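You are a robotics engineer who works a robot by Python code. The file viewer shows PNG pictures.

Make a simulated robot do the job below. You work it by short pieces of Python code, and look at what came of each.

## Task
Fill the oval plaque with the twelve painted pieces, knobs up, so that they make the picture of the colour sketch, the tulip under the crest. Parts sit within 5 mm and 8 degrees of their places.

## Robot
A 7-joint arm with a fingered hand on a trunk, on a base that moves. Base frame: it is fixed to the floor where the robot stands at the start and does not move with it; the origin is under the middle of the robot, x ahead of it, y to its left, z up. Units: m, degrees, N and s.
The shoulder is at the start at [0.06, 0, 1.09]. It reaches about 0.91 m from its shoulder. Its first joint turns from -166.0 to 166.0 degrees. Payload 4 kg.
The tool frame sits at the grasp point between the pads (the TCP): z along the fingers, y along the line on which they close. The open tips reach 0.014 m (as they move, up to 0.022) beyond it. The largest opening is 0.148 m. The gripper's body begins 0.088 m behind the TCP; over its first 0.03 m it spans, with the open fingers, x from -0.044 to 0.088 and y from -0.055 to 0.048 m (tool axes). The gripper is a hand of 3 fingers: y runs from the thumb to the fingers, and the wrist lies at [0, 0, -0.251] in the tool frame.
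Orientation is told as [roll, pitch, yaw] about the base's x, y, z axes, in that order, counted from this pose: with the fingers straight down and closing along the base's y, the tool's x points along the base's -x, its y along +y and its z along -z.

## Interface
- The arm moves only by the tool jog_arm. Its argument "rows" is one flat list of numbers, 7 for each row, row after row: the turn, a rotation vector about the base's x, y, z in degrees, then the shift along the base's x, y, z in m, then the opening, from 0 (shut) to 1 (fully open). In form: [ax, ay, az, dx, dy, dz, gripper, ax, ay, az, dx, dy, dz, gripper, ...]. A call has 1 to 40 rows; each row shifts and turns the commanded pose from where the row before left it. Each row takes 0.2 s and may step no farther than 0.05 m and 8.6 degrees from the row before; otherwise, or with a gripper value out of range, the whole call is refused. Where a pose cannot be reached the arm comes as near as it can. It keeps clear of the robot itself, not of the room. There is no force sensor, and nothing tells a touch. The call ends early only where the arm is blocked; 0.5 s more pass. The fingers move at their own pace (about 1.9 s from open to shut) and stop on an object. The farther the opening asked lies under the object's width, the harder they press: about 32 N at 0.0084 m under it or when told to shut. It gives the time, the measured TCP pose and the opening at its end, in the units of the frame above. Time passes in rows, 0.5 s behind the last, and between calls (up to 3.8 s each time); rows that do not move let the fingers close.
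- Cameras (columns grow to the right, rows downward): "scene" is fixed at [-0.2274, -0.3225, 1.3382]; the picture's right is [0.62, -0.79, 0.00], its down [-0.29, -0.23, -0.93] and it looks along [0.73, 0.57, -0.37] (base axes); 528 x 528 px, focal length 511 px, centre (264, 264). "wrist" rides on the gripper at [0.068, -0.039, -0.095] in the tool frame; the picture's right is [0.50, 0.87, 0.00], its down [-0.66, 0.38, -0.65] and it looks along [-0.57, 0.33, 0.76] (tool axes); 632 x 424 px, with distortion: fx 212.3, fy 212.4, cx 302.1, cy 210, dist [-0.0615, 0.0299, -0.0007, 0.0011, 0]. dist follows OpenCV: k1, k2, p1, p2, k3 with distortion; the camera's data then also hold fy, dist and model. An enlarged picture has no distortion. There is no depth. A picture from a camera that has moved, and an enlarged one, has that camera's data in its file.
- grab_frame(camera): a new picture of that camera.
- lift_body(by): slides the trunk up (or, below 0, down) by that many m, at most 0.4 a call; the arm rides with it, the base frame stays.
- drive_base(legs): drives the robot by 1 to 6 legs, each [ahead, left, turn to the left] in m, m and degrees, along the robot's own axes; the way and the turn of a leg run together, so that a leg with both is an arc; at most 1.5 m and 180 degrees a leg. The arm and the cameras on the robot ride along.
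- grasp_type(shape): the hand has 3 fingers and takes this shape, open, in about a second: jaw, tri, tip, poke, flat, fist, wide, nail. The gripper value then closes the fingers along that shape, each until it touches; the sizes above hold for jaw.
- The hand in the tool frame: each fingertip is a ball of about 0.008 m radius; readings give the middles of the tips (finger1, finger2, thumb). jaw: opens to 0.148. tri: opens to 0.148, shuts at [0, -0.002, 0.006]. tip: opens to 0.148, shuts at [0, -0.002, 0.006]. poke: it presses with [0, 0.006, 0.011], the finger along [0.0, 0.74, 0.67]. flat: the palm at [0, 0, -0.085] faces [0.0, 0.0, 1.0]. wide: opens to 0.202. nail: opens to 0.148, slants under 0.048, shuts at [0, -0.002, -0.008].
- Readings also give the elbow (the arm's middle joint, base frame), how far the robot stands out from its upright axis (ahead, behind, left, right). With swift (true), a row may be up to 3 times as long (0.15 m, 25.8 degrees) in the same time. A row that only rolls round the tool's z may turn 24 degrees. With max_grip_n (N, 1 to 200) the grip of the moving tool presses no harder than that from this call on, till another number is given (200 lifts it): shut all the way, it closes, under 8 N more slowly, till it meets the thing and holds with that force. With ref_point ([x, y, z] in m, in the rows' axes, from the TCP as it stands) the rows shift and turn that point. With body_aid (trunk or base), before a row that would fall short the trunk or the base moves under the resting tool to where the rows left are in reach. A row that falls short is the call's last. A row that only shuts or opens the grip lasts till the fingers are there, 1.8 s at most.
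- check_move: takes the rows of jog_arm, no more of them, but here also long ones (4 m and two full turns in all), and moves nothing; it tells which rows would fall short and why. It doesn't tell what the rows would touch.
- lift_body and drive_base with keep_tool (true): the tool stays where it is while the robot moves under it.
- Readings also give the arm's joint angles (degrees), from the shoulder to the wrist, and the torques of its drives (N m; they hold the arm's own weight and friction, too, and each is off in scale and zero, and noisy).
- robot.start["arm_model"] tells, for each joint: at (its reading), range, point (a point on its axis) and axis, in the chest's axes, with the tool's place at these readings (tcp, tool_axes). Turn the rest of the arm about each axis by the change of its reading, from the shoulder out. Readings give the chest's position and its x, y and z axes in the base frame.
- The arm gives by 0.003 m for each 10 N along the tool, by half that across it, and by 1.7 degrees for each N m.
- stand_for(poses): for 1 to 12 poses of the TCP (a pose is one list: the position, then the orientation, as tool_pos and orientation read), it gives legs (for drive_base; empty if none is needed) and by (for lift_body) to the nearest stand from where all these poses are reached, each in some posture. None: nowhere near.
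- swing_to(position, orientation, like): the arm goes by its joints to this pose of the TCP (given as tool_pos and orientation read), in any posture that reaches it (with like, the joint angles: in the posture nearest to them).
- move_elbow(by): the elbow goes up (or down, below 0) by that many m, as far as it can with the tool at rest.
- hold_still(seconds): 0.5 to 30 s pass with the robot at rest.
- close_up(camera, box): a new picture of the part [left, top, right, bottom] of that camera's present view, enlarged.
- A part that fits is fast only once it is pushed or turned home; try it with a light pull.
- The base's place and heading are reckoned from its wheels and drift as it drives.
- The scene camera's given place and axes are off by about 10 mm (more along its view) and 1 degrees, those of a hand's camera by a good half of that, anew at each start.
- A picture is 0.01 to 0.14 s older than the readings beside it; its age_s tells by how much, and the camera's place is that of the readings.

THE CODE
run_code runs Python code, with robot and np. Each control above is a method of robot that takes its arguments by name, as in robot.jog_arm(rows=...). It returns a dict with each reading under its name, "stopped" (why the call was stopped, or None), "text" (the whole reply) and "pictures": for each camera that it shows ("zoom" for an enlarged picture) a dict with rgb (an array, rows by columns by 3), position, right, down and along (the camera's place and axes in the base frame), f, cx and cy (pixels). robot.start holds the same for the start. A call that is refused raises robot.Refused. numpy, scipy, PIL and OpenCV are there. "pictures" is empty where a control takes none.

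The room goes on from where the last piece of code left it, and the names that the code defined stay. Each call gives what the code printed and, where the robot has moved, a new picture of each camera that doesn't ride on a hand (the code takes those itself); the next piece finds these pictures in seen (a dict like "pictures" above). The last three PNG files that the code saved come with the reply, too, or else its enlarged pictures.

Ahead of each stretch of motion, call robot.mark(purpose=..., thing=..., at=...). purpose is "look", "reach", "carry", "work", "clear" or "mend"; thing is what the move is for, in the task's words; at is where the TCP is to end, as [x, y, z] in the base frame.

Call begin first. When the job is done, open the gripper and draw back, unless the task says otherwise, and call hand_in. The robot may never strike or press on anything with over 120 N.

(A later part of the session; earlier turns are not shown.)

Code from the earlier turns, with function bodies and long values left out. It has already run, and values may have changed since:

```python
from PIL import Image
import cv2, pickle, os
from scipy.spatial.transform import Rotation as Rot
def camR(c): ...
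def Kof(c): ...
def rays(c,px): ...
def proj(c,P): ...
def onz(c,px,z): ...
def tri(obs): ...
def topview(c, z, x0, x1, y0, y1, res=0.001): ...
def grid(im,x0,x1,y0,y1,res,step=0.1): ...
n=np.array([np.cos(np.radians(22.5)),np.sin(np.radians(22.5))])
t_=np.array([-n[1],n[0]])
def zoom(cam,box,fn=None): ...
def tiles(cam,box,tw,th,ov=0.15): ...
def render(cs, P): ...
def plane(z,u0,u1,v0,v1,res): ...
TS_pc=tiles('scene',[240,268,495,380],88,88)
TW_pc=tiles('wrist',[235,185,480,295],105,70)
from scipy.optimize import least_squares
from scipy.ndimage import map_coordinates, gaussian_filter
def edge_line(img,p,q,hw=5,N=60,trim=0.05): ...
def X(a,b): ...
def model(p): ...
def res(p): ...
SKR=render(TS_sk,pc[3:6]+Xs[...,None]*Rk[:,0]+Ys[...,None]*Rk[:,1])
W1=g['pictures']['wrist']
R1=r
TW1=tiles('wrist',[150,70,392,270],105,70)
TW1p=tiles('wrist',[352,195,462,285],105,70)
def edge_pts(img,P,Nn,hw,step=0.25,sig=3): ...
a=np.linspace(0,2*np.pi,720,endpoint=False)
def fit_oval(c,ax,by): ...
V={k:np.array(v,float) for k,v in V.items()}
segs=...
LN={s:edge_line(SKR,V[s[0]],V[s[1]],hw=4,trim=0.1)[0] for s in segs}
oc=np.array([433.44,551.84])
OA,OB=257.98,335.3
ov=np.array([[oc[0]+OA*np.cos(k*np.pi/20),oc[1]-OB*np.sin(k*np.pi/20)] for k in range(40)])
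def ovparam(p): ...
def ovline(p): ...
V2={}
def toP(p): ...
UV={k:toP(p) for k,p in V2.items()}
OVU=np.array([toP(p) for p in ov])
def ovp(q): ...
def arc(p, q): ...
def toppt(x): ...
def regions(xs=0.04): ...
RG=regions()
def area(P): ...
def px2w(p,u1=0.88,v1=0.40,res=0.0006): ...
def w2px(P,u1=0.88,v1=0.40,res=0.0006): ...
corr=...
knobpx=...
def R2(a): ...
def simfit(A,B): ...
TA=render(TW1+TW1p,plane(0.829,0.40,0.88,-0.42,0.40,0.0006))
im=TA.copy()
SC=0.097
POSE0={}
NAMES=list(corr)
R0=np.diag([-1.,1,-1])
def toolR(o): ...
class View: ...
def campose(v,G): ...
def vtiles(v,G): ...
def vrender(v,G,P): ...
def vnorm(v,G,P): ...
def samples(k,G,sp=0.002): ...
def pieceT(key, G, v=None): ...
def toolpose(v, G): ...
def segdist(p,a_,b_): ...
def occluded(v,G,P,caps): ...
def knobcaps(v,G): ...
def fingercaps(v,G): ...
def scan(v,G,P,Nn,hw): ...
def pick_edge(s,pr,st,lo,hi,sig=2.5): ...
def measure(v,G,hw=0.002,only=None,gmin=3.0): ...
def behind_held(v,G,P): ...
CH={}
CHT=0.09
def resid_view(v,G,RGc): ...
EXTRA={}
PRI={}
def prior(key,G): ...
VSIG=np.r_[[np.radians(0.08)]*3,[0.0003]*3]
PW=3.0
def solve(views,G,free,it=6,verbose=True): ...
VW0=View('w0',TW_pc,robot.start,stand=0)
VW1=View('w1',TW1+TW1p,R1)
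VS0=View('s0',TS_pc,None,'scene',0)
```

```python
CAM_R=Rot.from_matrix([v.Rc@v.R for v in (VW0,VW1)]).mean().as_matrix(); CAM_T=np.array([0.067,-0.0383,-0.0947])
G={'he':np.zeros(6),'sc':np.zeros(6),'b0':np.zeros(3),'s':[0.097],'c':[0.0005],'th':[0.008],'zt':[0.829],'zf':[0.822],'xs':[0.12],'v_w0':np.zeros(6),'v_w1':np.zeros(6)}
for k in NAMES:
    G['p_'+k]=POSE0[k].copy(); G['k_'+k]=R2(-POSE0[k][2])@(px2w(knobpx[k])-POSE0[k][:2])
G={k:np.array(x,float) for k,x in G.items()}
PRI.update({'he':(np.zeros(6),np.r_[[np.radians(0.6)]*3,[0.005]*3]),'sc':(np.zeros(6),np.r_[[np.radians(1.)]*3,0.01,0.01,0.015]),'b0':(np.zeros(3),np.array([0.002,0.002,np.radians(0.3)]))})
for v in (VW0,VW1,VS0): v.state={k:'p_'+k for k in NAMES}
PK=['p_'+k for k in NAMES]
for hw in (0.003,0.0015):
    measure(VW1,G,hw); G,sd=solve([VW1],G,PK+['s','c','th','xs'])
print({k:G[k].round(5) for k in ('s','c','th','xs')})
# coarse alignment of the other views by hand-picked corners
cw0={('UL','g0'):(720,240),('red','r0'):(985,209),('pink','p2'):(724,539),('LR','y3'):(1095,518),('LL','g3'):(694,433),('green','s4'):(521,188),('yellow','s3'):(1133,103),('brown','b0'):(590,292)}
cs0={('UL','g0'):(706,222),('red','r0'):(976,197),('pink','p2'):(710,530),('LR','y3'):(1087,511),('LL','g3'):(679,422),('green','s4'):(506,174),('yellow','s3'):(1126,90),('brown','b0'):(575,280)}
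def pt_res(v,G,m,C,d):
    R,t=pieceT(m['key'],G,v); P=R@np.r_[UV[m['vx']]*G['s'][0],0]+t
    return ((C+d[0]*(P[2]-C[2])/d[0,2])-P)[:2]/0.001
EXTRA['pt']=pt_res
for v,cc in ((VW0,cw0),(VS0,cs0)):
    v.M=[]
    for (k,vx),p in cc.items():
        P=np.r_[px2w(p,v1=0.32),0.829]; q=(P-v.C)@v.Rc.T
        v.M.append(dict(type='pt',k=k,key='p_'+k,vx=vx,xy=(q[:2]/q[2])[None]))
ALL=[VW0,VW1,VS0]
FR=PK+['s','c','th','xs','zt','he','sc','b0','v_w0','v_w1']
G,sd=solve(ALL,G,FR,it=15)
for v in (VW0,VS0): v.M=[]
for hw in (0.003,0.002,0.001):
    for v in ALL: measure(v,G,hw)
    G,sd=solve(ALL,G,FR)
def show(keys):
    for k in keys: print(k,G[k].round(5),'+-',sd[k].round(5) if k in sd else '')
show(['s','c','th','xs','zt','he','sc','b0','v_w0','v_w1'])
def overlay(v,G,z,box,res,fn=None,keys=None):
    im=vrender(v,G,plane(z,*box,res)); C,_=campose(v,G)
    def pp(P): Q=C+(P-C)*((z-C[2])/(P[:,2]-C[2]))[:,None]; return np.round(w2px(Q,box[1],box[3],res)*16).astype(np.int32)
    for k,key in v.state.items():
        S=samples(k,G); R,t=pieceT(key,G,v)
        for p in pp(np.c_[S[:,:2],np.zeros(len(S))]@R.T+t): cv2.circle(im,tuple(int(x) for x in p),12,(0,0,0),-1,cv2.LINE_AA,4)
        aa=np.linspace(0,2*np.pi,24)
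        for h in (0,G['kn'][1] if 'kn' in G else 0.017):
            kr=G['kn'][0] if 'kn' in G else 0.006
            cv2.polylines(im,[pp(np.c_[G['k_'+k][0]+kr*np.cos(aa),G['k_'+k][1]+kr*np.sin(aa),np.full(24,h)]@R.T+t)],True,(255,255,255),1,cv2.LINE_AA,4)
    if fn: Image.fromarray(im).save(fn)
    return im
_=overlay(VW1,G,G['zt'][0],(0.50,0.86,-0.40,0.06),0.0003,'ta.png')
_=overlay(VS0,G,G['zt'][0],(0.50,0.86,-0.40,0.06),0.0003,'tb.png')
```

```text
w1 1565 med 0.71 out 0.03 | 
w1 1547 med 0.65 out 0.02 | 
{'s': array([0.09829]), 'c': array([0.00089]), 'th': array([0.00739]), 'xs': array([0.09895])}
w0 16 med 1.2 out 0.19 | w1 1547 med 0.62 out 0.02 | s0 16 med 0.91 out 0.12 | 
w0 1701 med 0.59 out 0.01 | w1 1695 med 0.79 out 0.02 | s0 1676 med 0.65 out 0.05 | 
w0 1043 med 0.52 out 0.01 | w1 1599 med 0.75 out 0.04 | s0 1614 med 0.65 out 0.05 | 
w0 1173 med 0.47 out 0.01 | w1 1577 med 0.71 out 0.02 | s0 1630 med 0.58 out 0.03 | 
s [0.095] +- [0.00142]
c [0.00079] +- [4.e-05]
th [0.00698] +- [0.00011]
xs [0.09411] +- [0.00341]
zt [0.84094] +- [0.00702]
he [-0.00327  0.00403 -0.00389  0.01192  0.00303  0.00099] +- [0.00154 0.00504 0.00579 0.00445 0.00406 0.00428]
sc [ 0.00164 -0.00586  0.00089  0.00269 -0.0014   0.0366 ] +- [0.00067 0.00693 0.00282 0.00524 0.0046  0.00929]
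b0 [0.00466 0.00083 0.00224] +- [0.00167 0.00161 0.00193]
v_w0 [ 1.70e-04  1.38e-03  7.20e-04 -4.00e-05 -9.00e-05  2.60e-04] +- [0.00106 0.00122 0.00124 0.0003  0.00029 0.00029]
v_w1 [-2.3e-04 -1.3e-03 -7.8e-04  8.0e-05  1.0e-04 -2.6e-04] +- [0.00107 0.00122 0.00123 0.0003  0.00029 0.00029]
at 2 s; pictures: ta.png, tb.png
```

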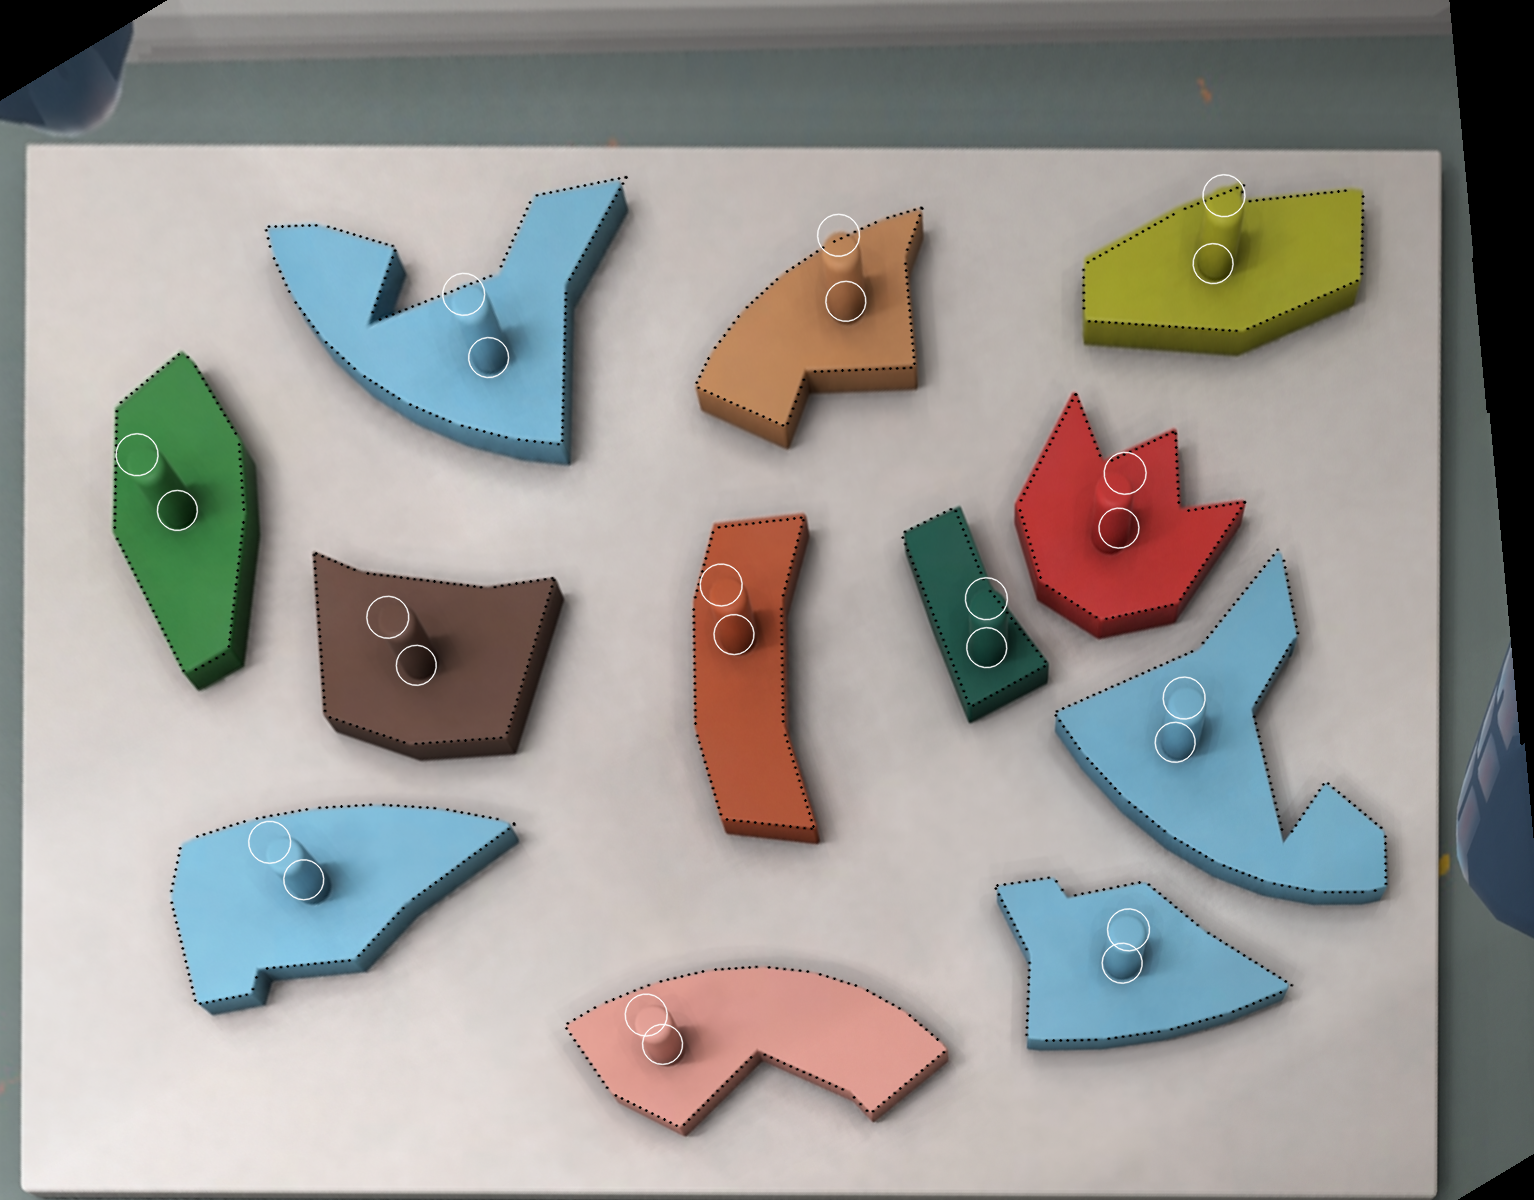

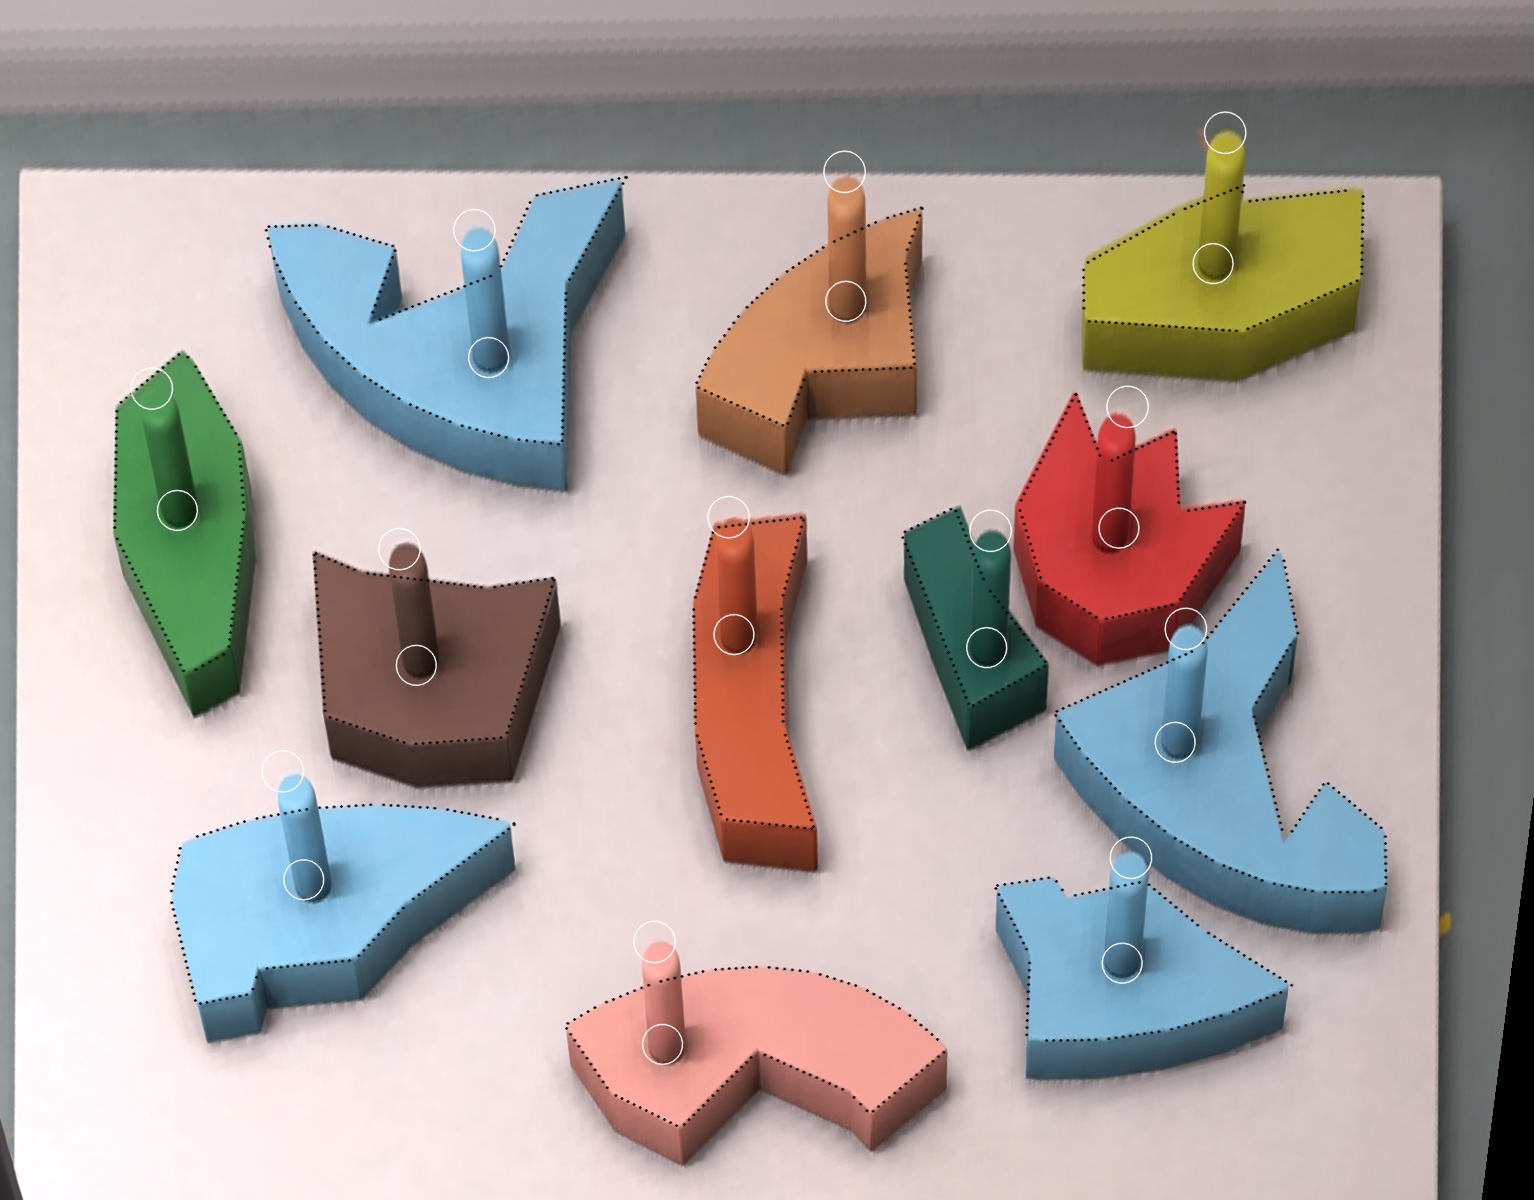

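```python
def Rof(yaw,lean=(0,0)): return Rot.from_rotvec([lean[0],lean[1],0],degrees=True).as_matrix()@Rot.from_euler('z',yaw,degrees=True).as_matrix()@R0
def decomp(R,near=0):
    U=R@R0; zax=U[:,2]; ax=np.cross([0,0,1.],zax); s=np.linalg.norm(ax); lv=ax/s*np.arcsin(s) if s>1e-9 else np.zeros(3)
    Y=Rot.from_rotvec(-lv).as_matrix()@U; y=np.degrees(np.arctan2(Y[1,0],Y[0,0])); y+=360*round((near-y)/360)
    return y,np.degrees(lv[:2])
y_,l_=decomp(toolR(R1['orientation']))
CMD={'p':np.array(R1['tool_pos']),'yaw':y_,'lean':np.zeros(2),'g':1.0}
def sm(t): t=np.clip(t,0,1); return t*t*(3-2*t)
def plan(p1,yaw1,lean1=(0,0),g1=None,up=0.0,down=0.0,arch=0.0,start=None,vmax=0.045,wmax=8.0,acc=0.34,gspan=(0,0.6)):
    c=start or CMD; p0=c['p']; p1=np.array(p1,float); lean1=np.array(lean1,float); g1=c['g'] if g1 is None else g1
    Z=np.array([0,0,1.]); A_=p0+up*Z; B_=p1+down*Z; tt=np.linspace(0,1,300)[:,None]
    c1=A_+arch*Z if up>0 else A_+(B_+arch*Z*(down>0)-A_)*0.5; c2=B_+arch*Z if down>0 else B_+(A_+arch*Z*(up>0)-B_)*0.5
    if up==0 and down==0: c1=A_+(B_-A_)/3; c2=A_+(B_-A_)*2/3
    P=(1-tt)**3*A_+3*(1-tt)**2*tt*c1+3*(1-tt)*tt**2*c2+tt**3*B_
    f=sm(tt[:,0]) if (up>0 or down>0) else tt[:,0]
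    if up>0: P=np.vstack([np.linspace(p0,A_,30)[:-1],P]); f=np.r_[np.zeros(29),f]
    if down>0: P=np.vstack([P,np.linspace(B_,p1,30)[1:]]); f=np.r_[f,np.ones(29)]
    ang=abs(yaw1-c['yaw'])+0.5*np.linalg.norm(lean1-c['lean']); ang=max(ang,1.05*np.hypot(yaw1-c['yaw'],np.linalg.norm(lean1-c['lean'])))
    vm=np.full(len(P)-1,vmax)
    if up>0: vm[:29]=min(vmax,0.02)
    if down>0: vm[-29:]=min(vmax,0.02)
    ds=np.maximum(np.linalg.norm(np.diff(P,axis=0),axis=1)/vm,np.diff(f)*ang/wmax)+1e-9; s=np.r_[0,np.cumsum(ds)]; L=s[-1]
    N=2
    while True:
        k=np.arange(N)+0.5; vel=np.minimum(1,np.minimum(k,N-k)*acc*1.3)
        if vel.sum()>=L: break
        N+=1
    sk=np.cumsum(vel)/vel.sum()*L; rows=[]; pp=p0; Rp=Rof(c['yaw'],c['lean'])
    for j,x in enumerate(sk):
        p=np.array([np.interp(x,s,P[:,i]) for i in range(3)]); ff=np.interp(x,s,f)
        R=Rof(c['yaw']+ff*(yaw1-c['yaw']),c['lean']+ff*(lean1-c['lean']))
        gg=c['g']+(g1-c['g'])*np.clip(((j+1)/N-gspan[0])/(gspan[1]-gspan[0]),0,1)
        rows.append([*Rot.from_matrix(R@Rp.T).as_rotvec(degrees=True),*(p-pp),gg]); pp=p; Rp=R
    return np.array(rows),{'p':p1,'yaw':yaw1,'lean':lean1,'g':g1}
LOG=[]
def flat(rows): return [float(x) for x in np.array(rows).ravel()]
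def run(rows,end,check=True,**kw):
    global CMD,RD
    if check:
        t=robot.check_move(rows=flat(rows))['text']
        if not t.startswith('every row'): print('NOT RUN:',t); raise RuntimeError('out of reach')
    RD=robot.jog_arm(rows=flat(rows),**kw); CMD=dict(end); LOG.append((dict(end),{k:v for k,v in RD.items() if k!='pictures'}))
    y,l=decomp(toolR(RD['orientation']),end['yaw'])
    print('t',RD['t'],'rows',len(rows),'stopped',RD['stopped'],'pos',RD['tool_pos'],'err mm',((np.array(RD['tool_pos'])-end['p'])*1000).round(1),'yaw',round(y,2),'dyaw',round(y-end['yaw'],2),'dlean',(l-end['lean']).round(2),'grip',RD['grip_width'],'J',RD['joint angles'])
    print('   tips',RD['fingertips'],'chest',RD['chest position'])
    return RD
def knobw(k,G,key=None,v=None):
    R,t=pieceT(key or 'p_'+k,G,v); return R@np.r_[G['k_'+k],0]+t
def mark(purpose,thing,at): robot.mark(purpose=purpose,thing=thing,at=[round(float(x),4) for x in at])
kp=knobw('pink',G); print(kp)
mark('reach','pink painted piece',[kp[0],kp[1],0.855])
rows,end=plan([kp[0],kp[1],0.93],60,g1=0.2)
run(rows,end)
W=robot.grab_frame(camera='wrist')['pictures']['wrist']; Image.fromarray(W['rgb']).save('w1.png')
print(camR(W)@toolR(RD['orientation']),toolR(RD['orientation']).T@(W['position']-np.array(RD['tool_pos'])))
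```

```text
[0.55825515 0.08120818 0.84093503]
t 3.7 rows 8 stopped None pos [0.5577, 0.081, 0.9292] err mm [-0.6 -0.2 -0.8] yaw 60.0 dyaw -0.0 dlean [0.1  0.17] grip 0.0426 J [13.2, 25.0, 3.3, 109.2, -1.7, 46.0, -135.2]
   tips [[0.0222, 0.0127, 0.0057], [-0.0218, 0.0128, 0.0059], [-0.0001, -0.0328, 0.0059]] chest [0.0824, -0.0434, 1.0895]
[[ 0.49956699  0.86627711  0.00102388]
 [-0.65495899  0.37846324 -0.6540829 ]
 [-0.56704305  0.32601414  0.75644261]] [ 0.06664017 -0.03964712 -0.09423897]
at 4 s; pictures: scene, w1.png
```

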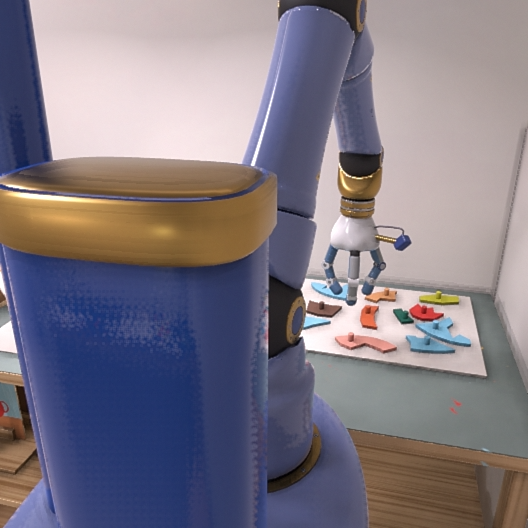

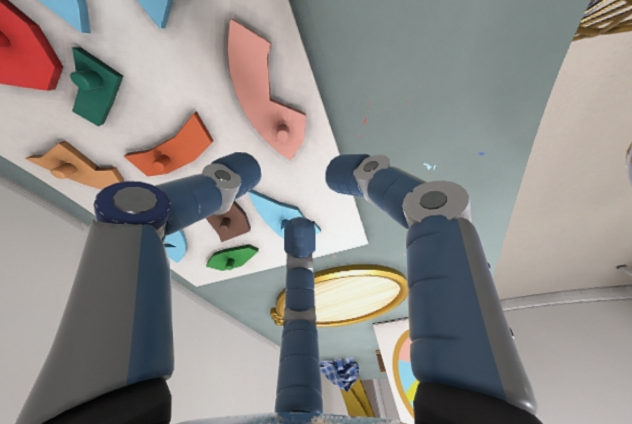

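```python
def auto_tiles(W,pts,tw=158,th=106):
    q=(pts-W['position'])@camR(W).T; ok=(q[:,2]>0.02)&(np.hypot(q[:,0],q[:,1])<2.1*q[:,2]); uv=proj(W,pts[ok])
    uv=uv[(uv[:,0]>0)&(uv[:,0]<632)&(uv[:,1]>0)&(uv[:,1]<424)]; out=[]; m=10
    while len(uv):
        y0=uv[:,1].min(); band=uv[uv[:,1]<y0+th-2*m]; x0=band[:,0].min()
        l=int(np.clip(x0-m,0,632-tw)); t=int(np.clip(y0-m,0,424-th)); out.append(zoom('wrist',[l,t,l+tw,t+th]))
        uv=uv[~((uv[:,0]<=(l+tw-m+1 if l+tw<632 else 999))&(uv[:,1]<=(t+th-m+1 if t+th<424 else 999)))]
    return out
def piecepts(k,key,G,v=None):
    S=samples(k,G,0.006); R,t=pieceT(key,G,v); return np.c_[S[:,:2],np.zeros(len(S))]@R.T+t
def snap(name,pts,rd=None,tw=158,th=106):
    W=robot.grab_frame(camera='wrist')['pictures']['wrist']
    v=View(name,auto_tiles(W,pts,tw,th),rd or RD); v.W=W; v.cmd=dict(CMD); G['v_'+name]=np.zeros(6)
    return v
RDh=robot.hold_still(seconds=0.5); print(RDh['text'])
aa=np.linspace(0,2*np.pi,40); plc=px2w((308,462))
plpts=np.array([[*(plc+R2(np.radians(-55.5))@[0.11*np.cos(x),0.15*np.sin(x)]),0.835] for x in aa])
tipw=np.array(RDh['fingertips'])@toolR(RDh['orientation']).T+RDh['tool_pos']
VW2=snap('w2',np.vstack([piecepts(k,'p_'+k,G) for k in NAMES]+[plpts,tipw]),RDh); VW2.state={k:'p_'+k for k in NAMES}
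print(len(VW2.tiles),VW2.C,W['position'])
_=overlay(VW2,G,G['zt'][0],(0.48,0.86,-0.40,0.06),0.0004,'ta.png')
Z=zoom('wrist',[210,125,395,250]); im=Z['rgb'].copy()
for P in tipw:
    uv=proj(Z,P)[0]; rr=Z['f']*0.008/np.linalg.norm(P-Z['position']); cv2.circle(im,(int(uv[0]),int(uv[1])),int(rr),(255,255,0),1)
Image.fromarray(cv2.resize(im,None,fx=2,fy=2)).save('tb.png')
```

```text
t: 4.4
tool_pos: [0.5577, 0.081, 0.9295]
orientation: [0.2, -0.1, 59.8]
grip_width: 0.0276
shape: jaw
fingertips: [[0.0157, 0.0095, 0.0047], [-0.0155, 0.0094, 0.0049], [0.0, -0.0228, 0.0044]]
joint angles: [13.2, 25.0, 3.3, 109.2, -1.6, 45.9, -135.2]
joint torques: [0.09, -13.9, -0.42, -5.69, 0.03, -0.05, 0.04]
elbow: [0.3078, 0.0158, 1.3808]
trunk travel left (down, up): [-0.525, 0.065]
robot x, y, heading: [0.0841, -0.0466, 24.0]
stands out: [0.535, 0.342, 0.338, 0.302]
chest position: [0.0824, -0.0434, 1.0895]
chest axes: [[0.9151, 0.4033, -0.0001], [-0.4033, 0.9151, 0.0], [0.0001, 0.0001, 1.0]]
9 [0.5589 0.0032 1.0234] [0.559  0.0033 1.0233]
at 4 s; pictures: scene, ta.png, tb.png
```

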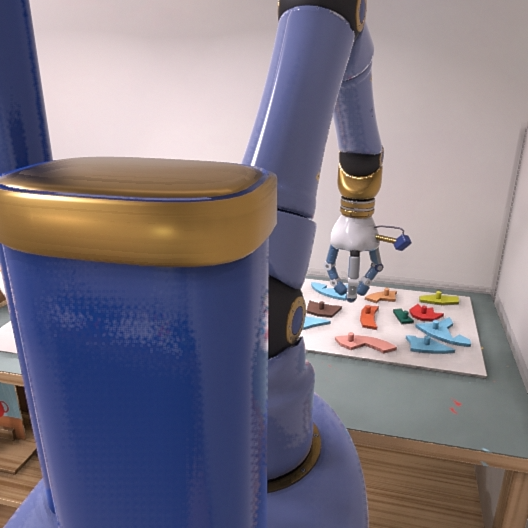

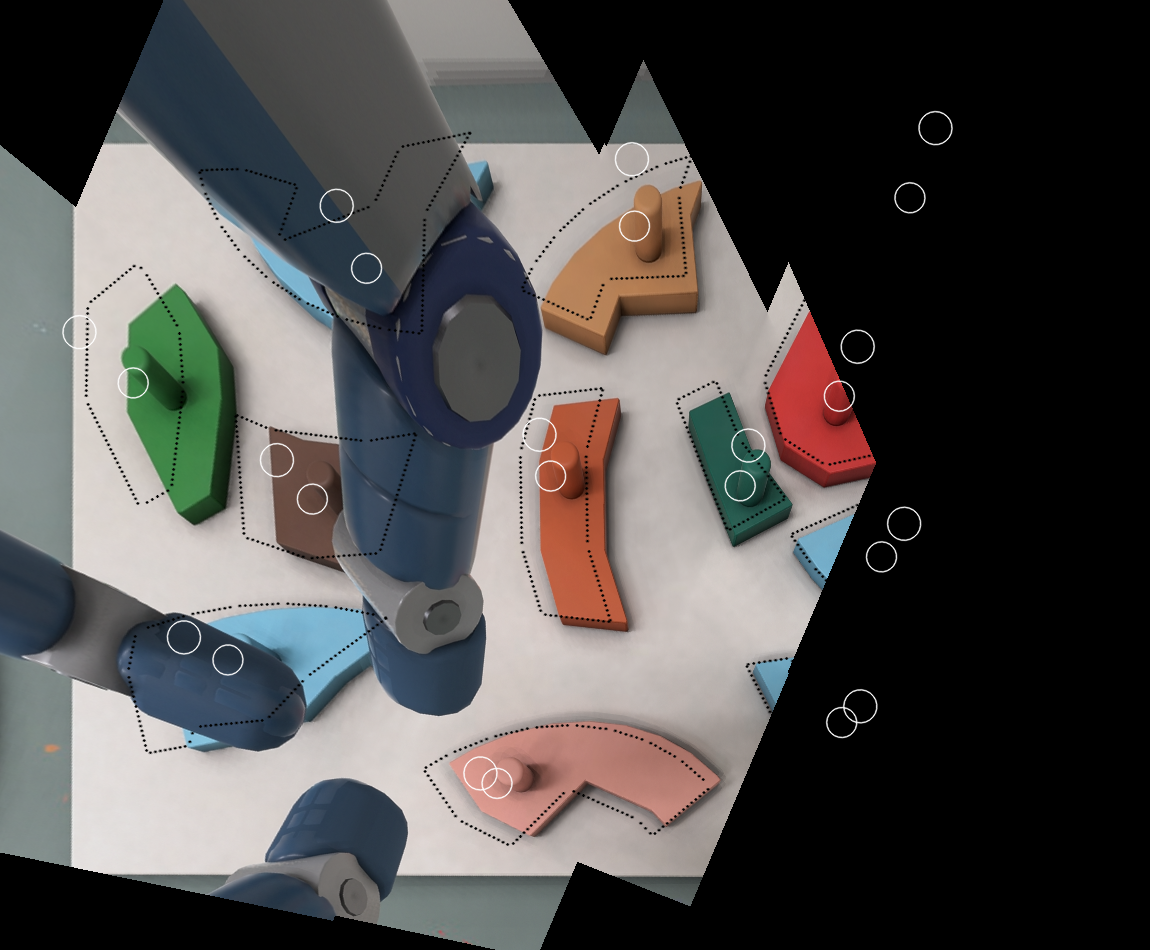

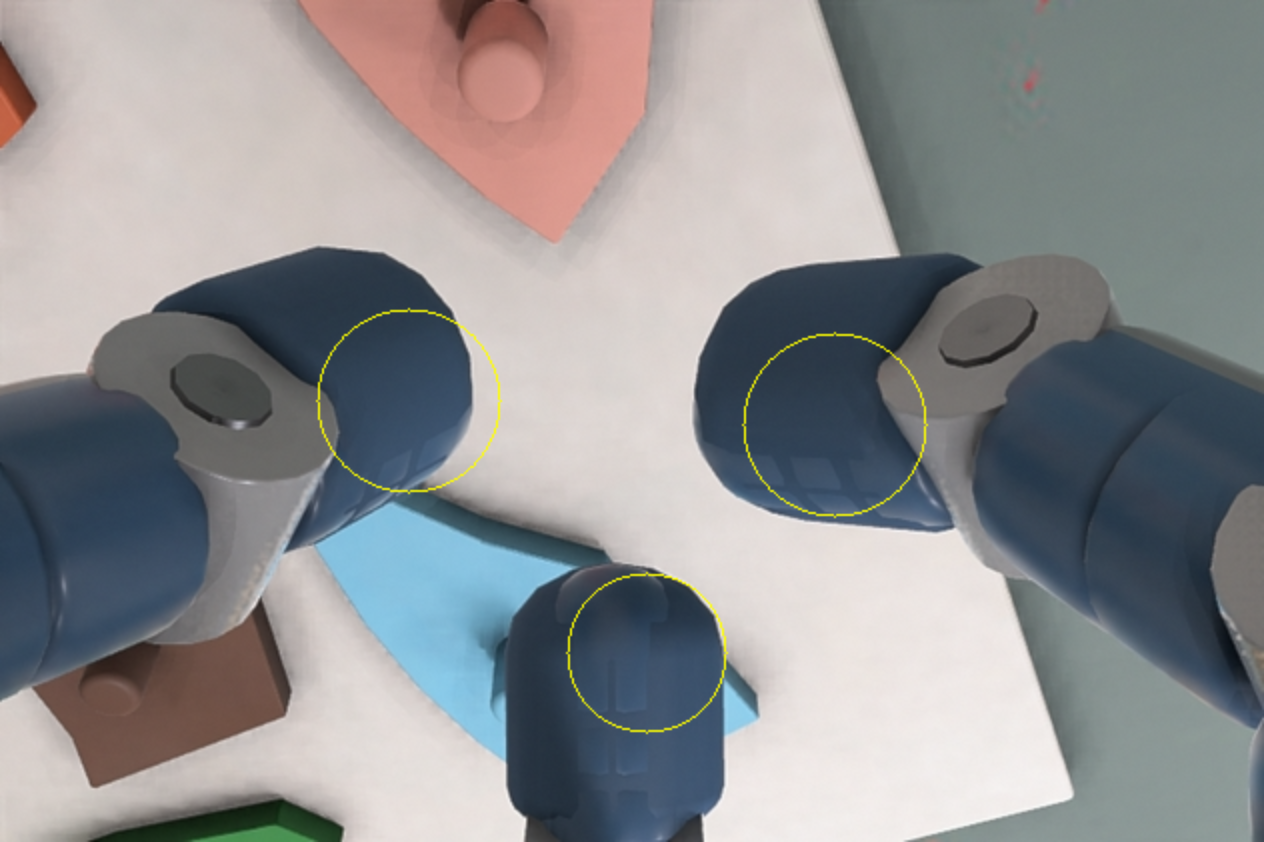

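```python
def addpts(v,G,cc,z,box,res):
    for (k,vx),p in cc.items():
        P=np.r_[px2w(p,box[1],box[3],res),z]
        v.M.append(dict(type='pt',k=k,key=v.state[k],vx=vx,xy=vnorm(v,G,P[None])))
addpts(VW2,G,{('pink','p2'):(449,763),('pink','t4'):(721,779),('green','s4'):(176,284),('tan','t0'):(701,181),('stem','s1'):(729,392),('orange','o3'):(626,624),('brown','b0'):(269,427)},G['zt'][0],(0.48,0.86,-0.40,0.06),0.0004)
# fingertip mid-plane seen in the picture
def ray_n(c,px): v_=rays(c,px)[0]@camR(c).T; return v_[:2]/v_[2]
def tip_res(v,G,m,C,d):
    Rt,pt=toolpose(v,G); P=pt+Rt@m['pt']; x=vnorm(v,G,P[None])[0]; return np.array([(x[0]-m['xy'][0,0])*0.12/0.0001])
EXTRA['tip']=tip_res
tp=np.array(RDh['fingertips'])
VW2.M.append(dict(type='tip',pt=tp[1],xy=ray_n(Z,(615.5/2,650/2))[None]))
VW2.M.append(dict(type='tip',pt=(tp[0]+tp[2])/2,xy=ray_n(Z,(583.5/2,400/2))[None]))
def camT():
    vs=[v for v in ALL if v.kind=='wrist']
    return np.mean([v.R.T@(v.C-v.p) for v in vs],0),Rot.from_matrix([v.Rc@v.R for v in vs]).mean().as_matrix()
ALL=[VW0,VW1,VS0,VW2]; CAM_T,CAM_R=camT(); print(CAM_T)
VSIG=np.r_[[np.radians(0.1)]*3,[0.0005]*3]
PRI['b0']=(np.zeros(3),np.array([0.005,0.005,np.radians(0.5)]))
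FR=PK+['s','c','th','xs','zt','he','sc','b0','v_w0','v_w1','v_w2']
G,sd=solve(ALL,G,FR,it=40); show(['s','zt','he','sc','b0'])
VW2.M=[m for m in VW2.M if m['type']!='pt']
for k in NAMES: CH[k]=np.median(np.vstack([m['ch'] for m in VW1.M if m.get('k')==k and m['type']=='top']),0)
for hw in (0.002,0.001):
    for v in ALL: measure(v,G,hw)
    G,sd=solve(ALL,G,FR)
show(['s','c','th','xs','zt','he','sc','b0','v_w0','v_w1','v_w2'])
_=overlay(VW2,G,G['zt'][0],(0.48,0.86,-0.30,0.06),0.0003,'ta.png')
```

```text
[ 0.06613051 -0.03838334 -0.09430173]
w0 1173 med 0.47 out 0.01 | w1 1577 med 0.69 out 0.02 | s0 1630 med 0.56 out 0.03 | w2 16 med 3.7 out 0.5 | 
s [0.09347] +- [0.00149]
zt [0.84672] +- [0.00725]
he [-0.00318  0.00621 -0.00617  0.00286  0.00074 -0.00085] +- [0.00172 0.00467 0.00535 0.00065 0.00376 0.00403]
sc [ 0.00169 -0.00918 -0.00031  0.01345 -0.0034   0.04711] +- [0.00068 0.0064  0.00263 0.00544 0.00458 0.00964]
b0 [0.00997 0.00434 0.00193] +- [0.00235 0.00195 0.00245]
w0 1560 med 0.59 out 0.01 | w1 1449 med 0.8 out 0.02 | s0 1564 med 0.64 out 0.04 | w2 241 med 0.8 out 0.14 | 
w0 1550 med 0.56 out 0.0 | w1 1405 med 0.72 out 0.01 | s0 1568 med 0.58 out 0.02 | w2 226 med 0.81 out 0.02 | 
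s [0.09288] +- [0.00046]
c [0.00079] +- [4.e-05]
th [0.00681] +- [6.e-05]
xs [0.09402] +- [0.00366]
zt [0.84909] +- [0.00476]
he [-0.00371  0.00542 -0.00662  0.00278  0.00047 -0.00098] +- [0.00161 0.00451 0.00521 0.00064 0.00327 0.00367]
sc [ 0.00268 -0.00882 -0.00039  0.01479 -0.00474  0.05094] +- [0.00064 0.00618 0.00257 0.00462 0.00424 0.00387]
b0 [0.01072 0.00475 0.00264] +- [0.00127 0.00144 0.00224]
v_w0 [-5.00e-05  1.67e-03  1.03e-03 -1.00e-05 -2.30e-04  4.40e-04] +- [0.00126 0.00149 0.00154 0.0005  0.00046 0.00045]
v_w1 [-1.06e-03 -2.19e-03 -9.30e-04  8.00e-05  2.30e-04 -4.10e-04] +- [0.00119 0.00137 0.00128 0.00048 0.00042 0.00044]
v_w2 [ 1.01e-03  5.00e-04 -2.70e-04  6.00e-05  0.00e+00 -4.00e-05] +- [0.00151 0.00155 0.00143 0.00049 0.00044 0.00049]
at 4 s; pictures: ta.png
```

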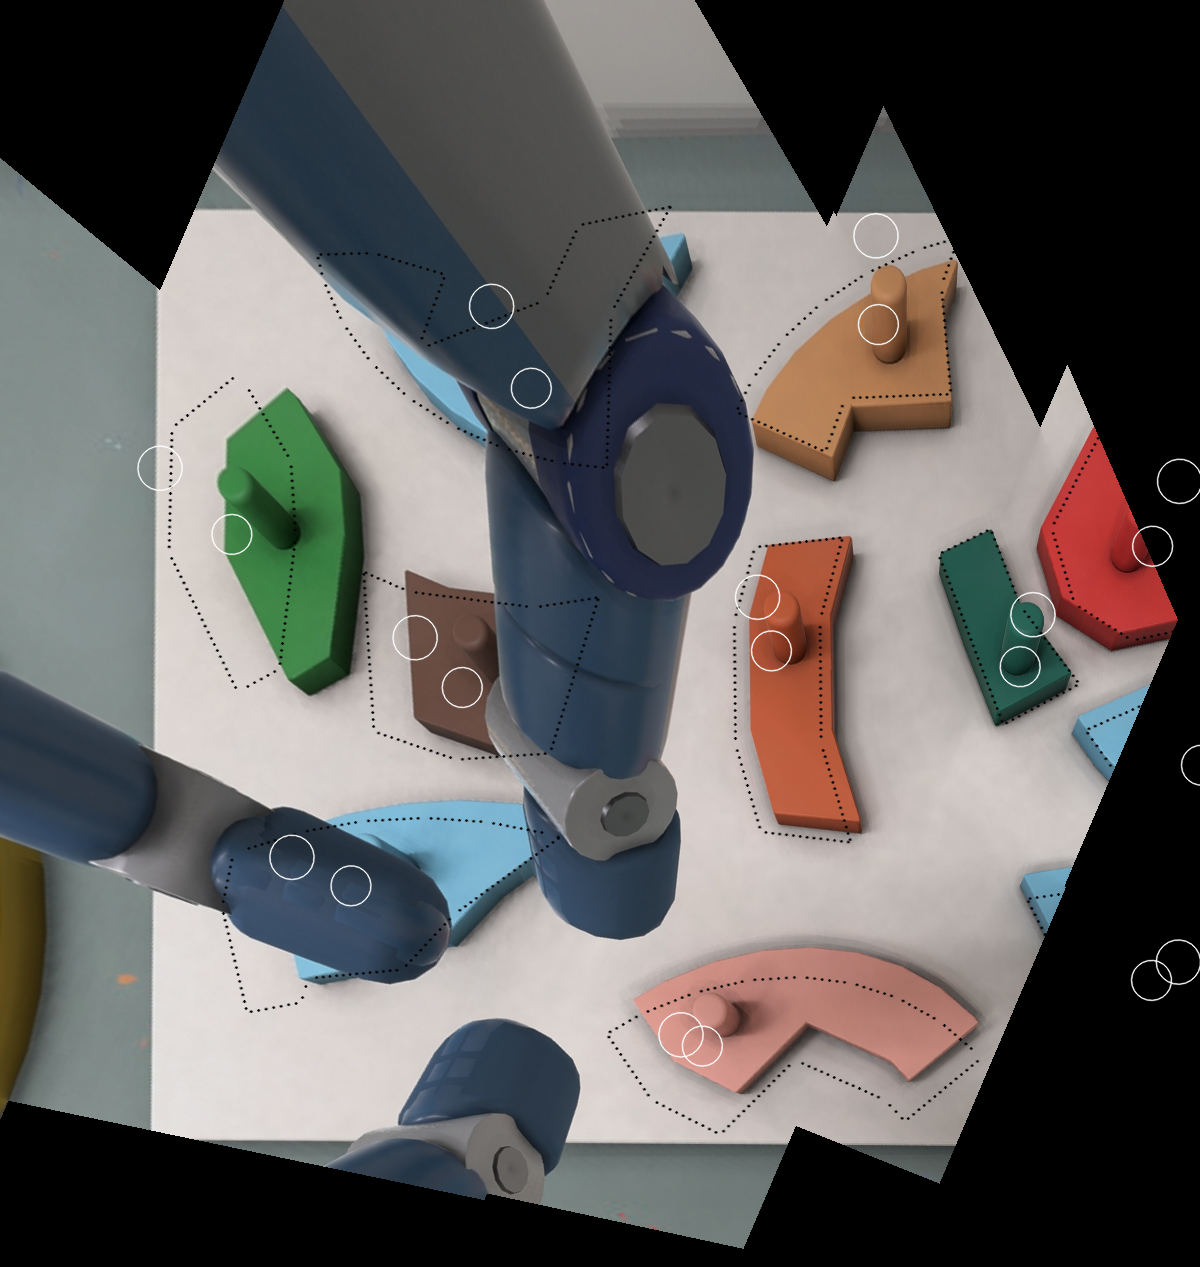

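```python
def resid_view(v,G,RGc):
    C,Rc=campose(v,G); out=[]; nrm=0.1/G['s'][0]
    for m in v.M:
        d=np.c_[m['xy'],np.ones(len(m['xy']))]@Rc
        if m['type'] in('top','bot'):
            R,t=pieceT(m['key'],G,v); c=(C-t)@R; d=d@R; z=0 if m['type']=='top' else -G['th'][0]
            q=(c+d*((z-c[2])/d[:,2])[:,None])[:,:2]
            Q=RGc[m['k']]*G['s'][0]; E=np.roll(Q,-1,0)-Q; No=np.c_[E[:,1],-E[:,0]]/np.linalg.norm(E,axis=1)[:,None]
            out.append((np.sum((q-Q[m['i']])*No[m['i']],1)+G['c'][0])/m['sig']*nrm)
        else: out.append(EXTRA[m['type']](v,G,m,C,d))
    return np.concatenate(out) if out else np.zeros(0)
KN0={k:G['k_'+k].copy()/0.097 for k in NAMES}
VW2.M=[m for m in VW2.M if m['type']=='tip']
addpts(VW2,G,{('pink','p2'):(633,1000),('pink','t4'):(977,1022),('green','s4'):(287,388),('tan','t0'):(957,260),('stem','s1'):(991,531),('orange','o3'):(860,823),('brown','b0'):(406,571)},G['zt'][0],(0.48,0.86,-0.30,0.06),0.0003)
PW=0.3
G,sd=solve(ALL,G,FR,it=30); show(['s','zt','he','sc','b0'])
PW=3.0
VW2.M=[m for m in VW2.M if m['type']!='pt']
for hw in (0.0025,0.001):
    for v in ALL: measure(v,G,hw)
    G,sd=solve(ALL,G,FR)
for k in NAMES: G['k_'+k]=KN0[k]*G['s'][0]*0.097/0.0983
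show(['s','c','th','xs','zt','he','sc','b0','v_w0','v_w1','v_w2'])
_=overlay(VW2,G,G['zt'][0],(0.48,0.86,-0.30,0.06),0.0003,'ta.png')
```

```text
w0 1550 med 0.57 out 0.01 | w1 1405 med 0.72 out 0.03 | s0 1568 med 0.6 out 0.04 | w2 16 med 0.59 out 0.0 | 
s [0.10118] +- [0.00034]
zt [0.81734] +- [0.00432]
he [-0.0041   0.00336 -0.00596  0.0023   0.00654  0.00442] +- [0.00106 0.00223 0.00257 0.00032 0.00265 0.00358]
sc [ 0.0026  -0.0067   0.00044 -0.00365  0.00354  0.00279] +- [7.00e-05 3.22e-03 1.28e-03 2.56e-03 3.95e-03 3.38e-03]
b0 [-0.00184 -0.0014   0.00247] +- [0.00102 0.0012  0.00208]
w0 1782 med 0.59 out 0.01 | w1 1693 med 0.79 out 0.02 | s0 1734 med 0.64 out 0.04 | w2 588 med 0.73 out 0.06 | 
w0 1717 med 0.54 out 0.0 | w1 1630 med 0.72 out 0.01 | s0 1747 med 0.58 out 0.02 | w2 588 med 0.73 out 0.04 | 
s [0.10038] +- [0.00038]
c [0.00087] +- [4.e-05]
th [0.00736] +- [5.e-05]
xs [0.09584] +- [0.00317]
zt [0.82021] +- [0.00462]
he [-0.00305  0.00455 -0.00716  0.00237  0.0055   0.00423] +- [0.00144 0.00444 0.00507 0.00058 0.00324 0.00365]
sc [ 0.00243 -0.00761 -0.00038 -0.00198  0.00277  0.00766] +- [0.00057 0.0061  0.00251 0.00477 0.00423 0.00359]
b0 [-0.00015 -0.00112  0.00282] +- [0.00118 0.00144 0.00216]
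v_w0 [-4.50e-04  1.62e-03  1.61e-03 -1.00e-05 -3.70e-04  4.20e-04] +- [0.00121 0.00144 0.0015  0.0005  0.00046 0.00045]
v_w1 [-0.00113 -0.00139 -0.00018 -0.00026 -0.00017 -0.0005 ] +- [0.00114 0.00129 0.00119 0.00048 0.00041 0.00044]
v_w2 [ 1.48e-03  4.50e-04 -1.61e-03 -6.00e-05  5.90e-04  1.20e-04] +- [0.00136 0.00138 0.00126 0.00049 0.00042 0.00049]
at 4 s; pictures: ta.png
```

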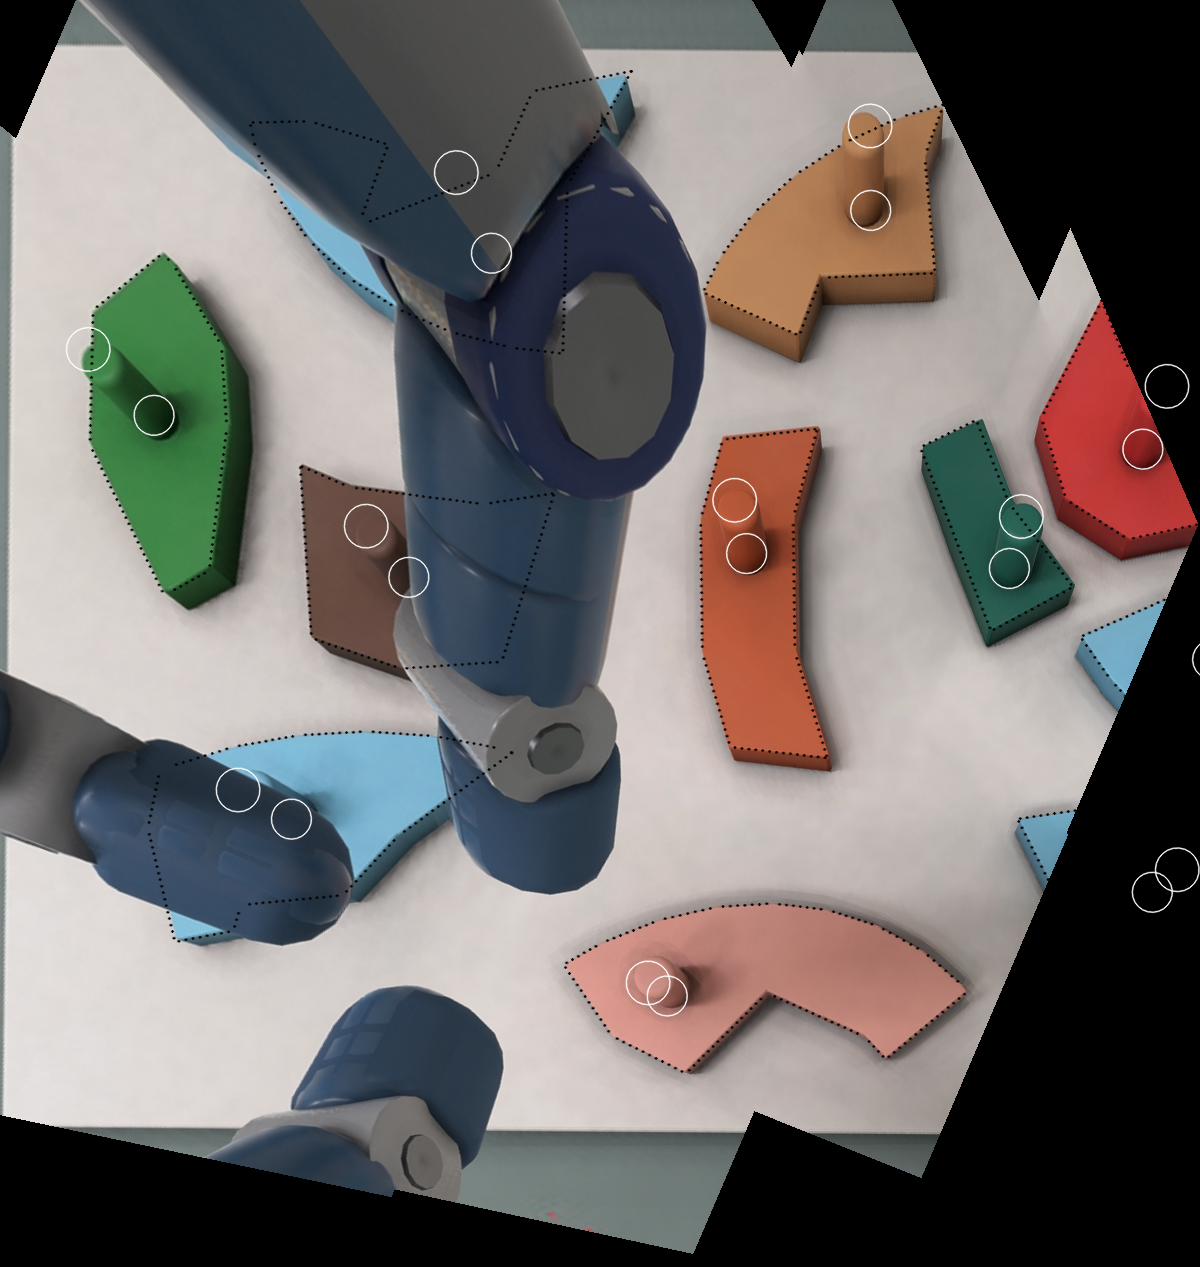

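```python
def scene_cam(z):
    v=View('tmp',[z],None,'scene',0); return vtiles(v,G)[0]
def draw_tips(c,rd,fn,scale=2,p=None,R=None):
    im=cv2.resize(c['rgb'],None,fx=scale,fy=scale,interpolation=cv2.INTER_CUBIC)
    tw=np.array(rd['fingertips'])@(toolR(rd['orientation']) if R is None else R).T+(rd['tool_pos'] if p is None else p)
    for P in tw:
        uv=(proj(c,P)[0]+0.5)*scale-0.5; rr=scale*c['f']*0.008/((P-c['position'])@c['along']); cv2.circle(im,(int(uv[0]*16),int(uv[1]*16)),int(rr*16),(255,255,0),1,cv2.LINE_AA,4)
    if fn: Image.fromarray(im).save(fn)
    return im
ZS2=zoom('scene',[310,262,398,350]); draw_tips(scene_cam(ZS2),RDh,'ta.png')
Rt,pt=toolpose(VW2,G)
vz=View('w2',[Z],RDh); draw_tips(vtiles(vz,G)[0],RDh,'tb.png',p=pt,R=Rt)
c=vtiles(View('w1',[W1],R1),G)[0]; Rt,pt=toolpose(VW1,G); _=draw_tips(c,R1,'tc.png',p=pt,R=Rt)
```

```text
at 4 s; pictures: ta.png, tb.png, tc.png
```

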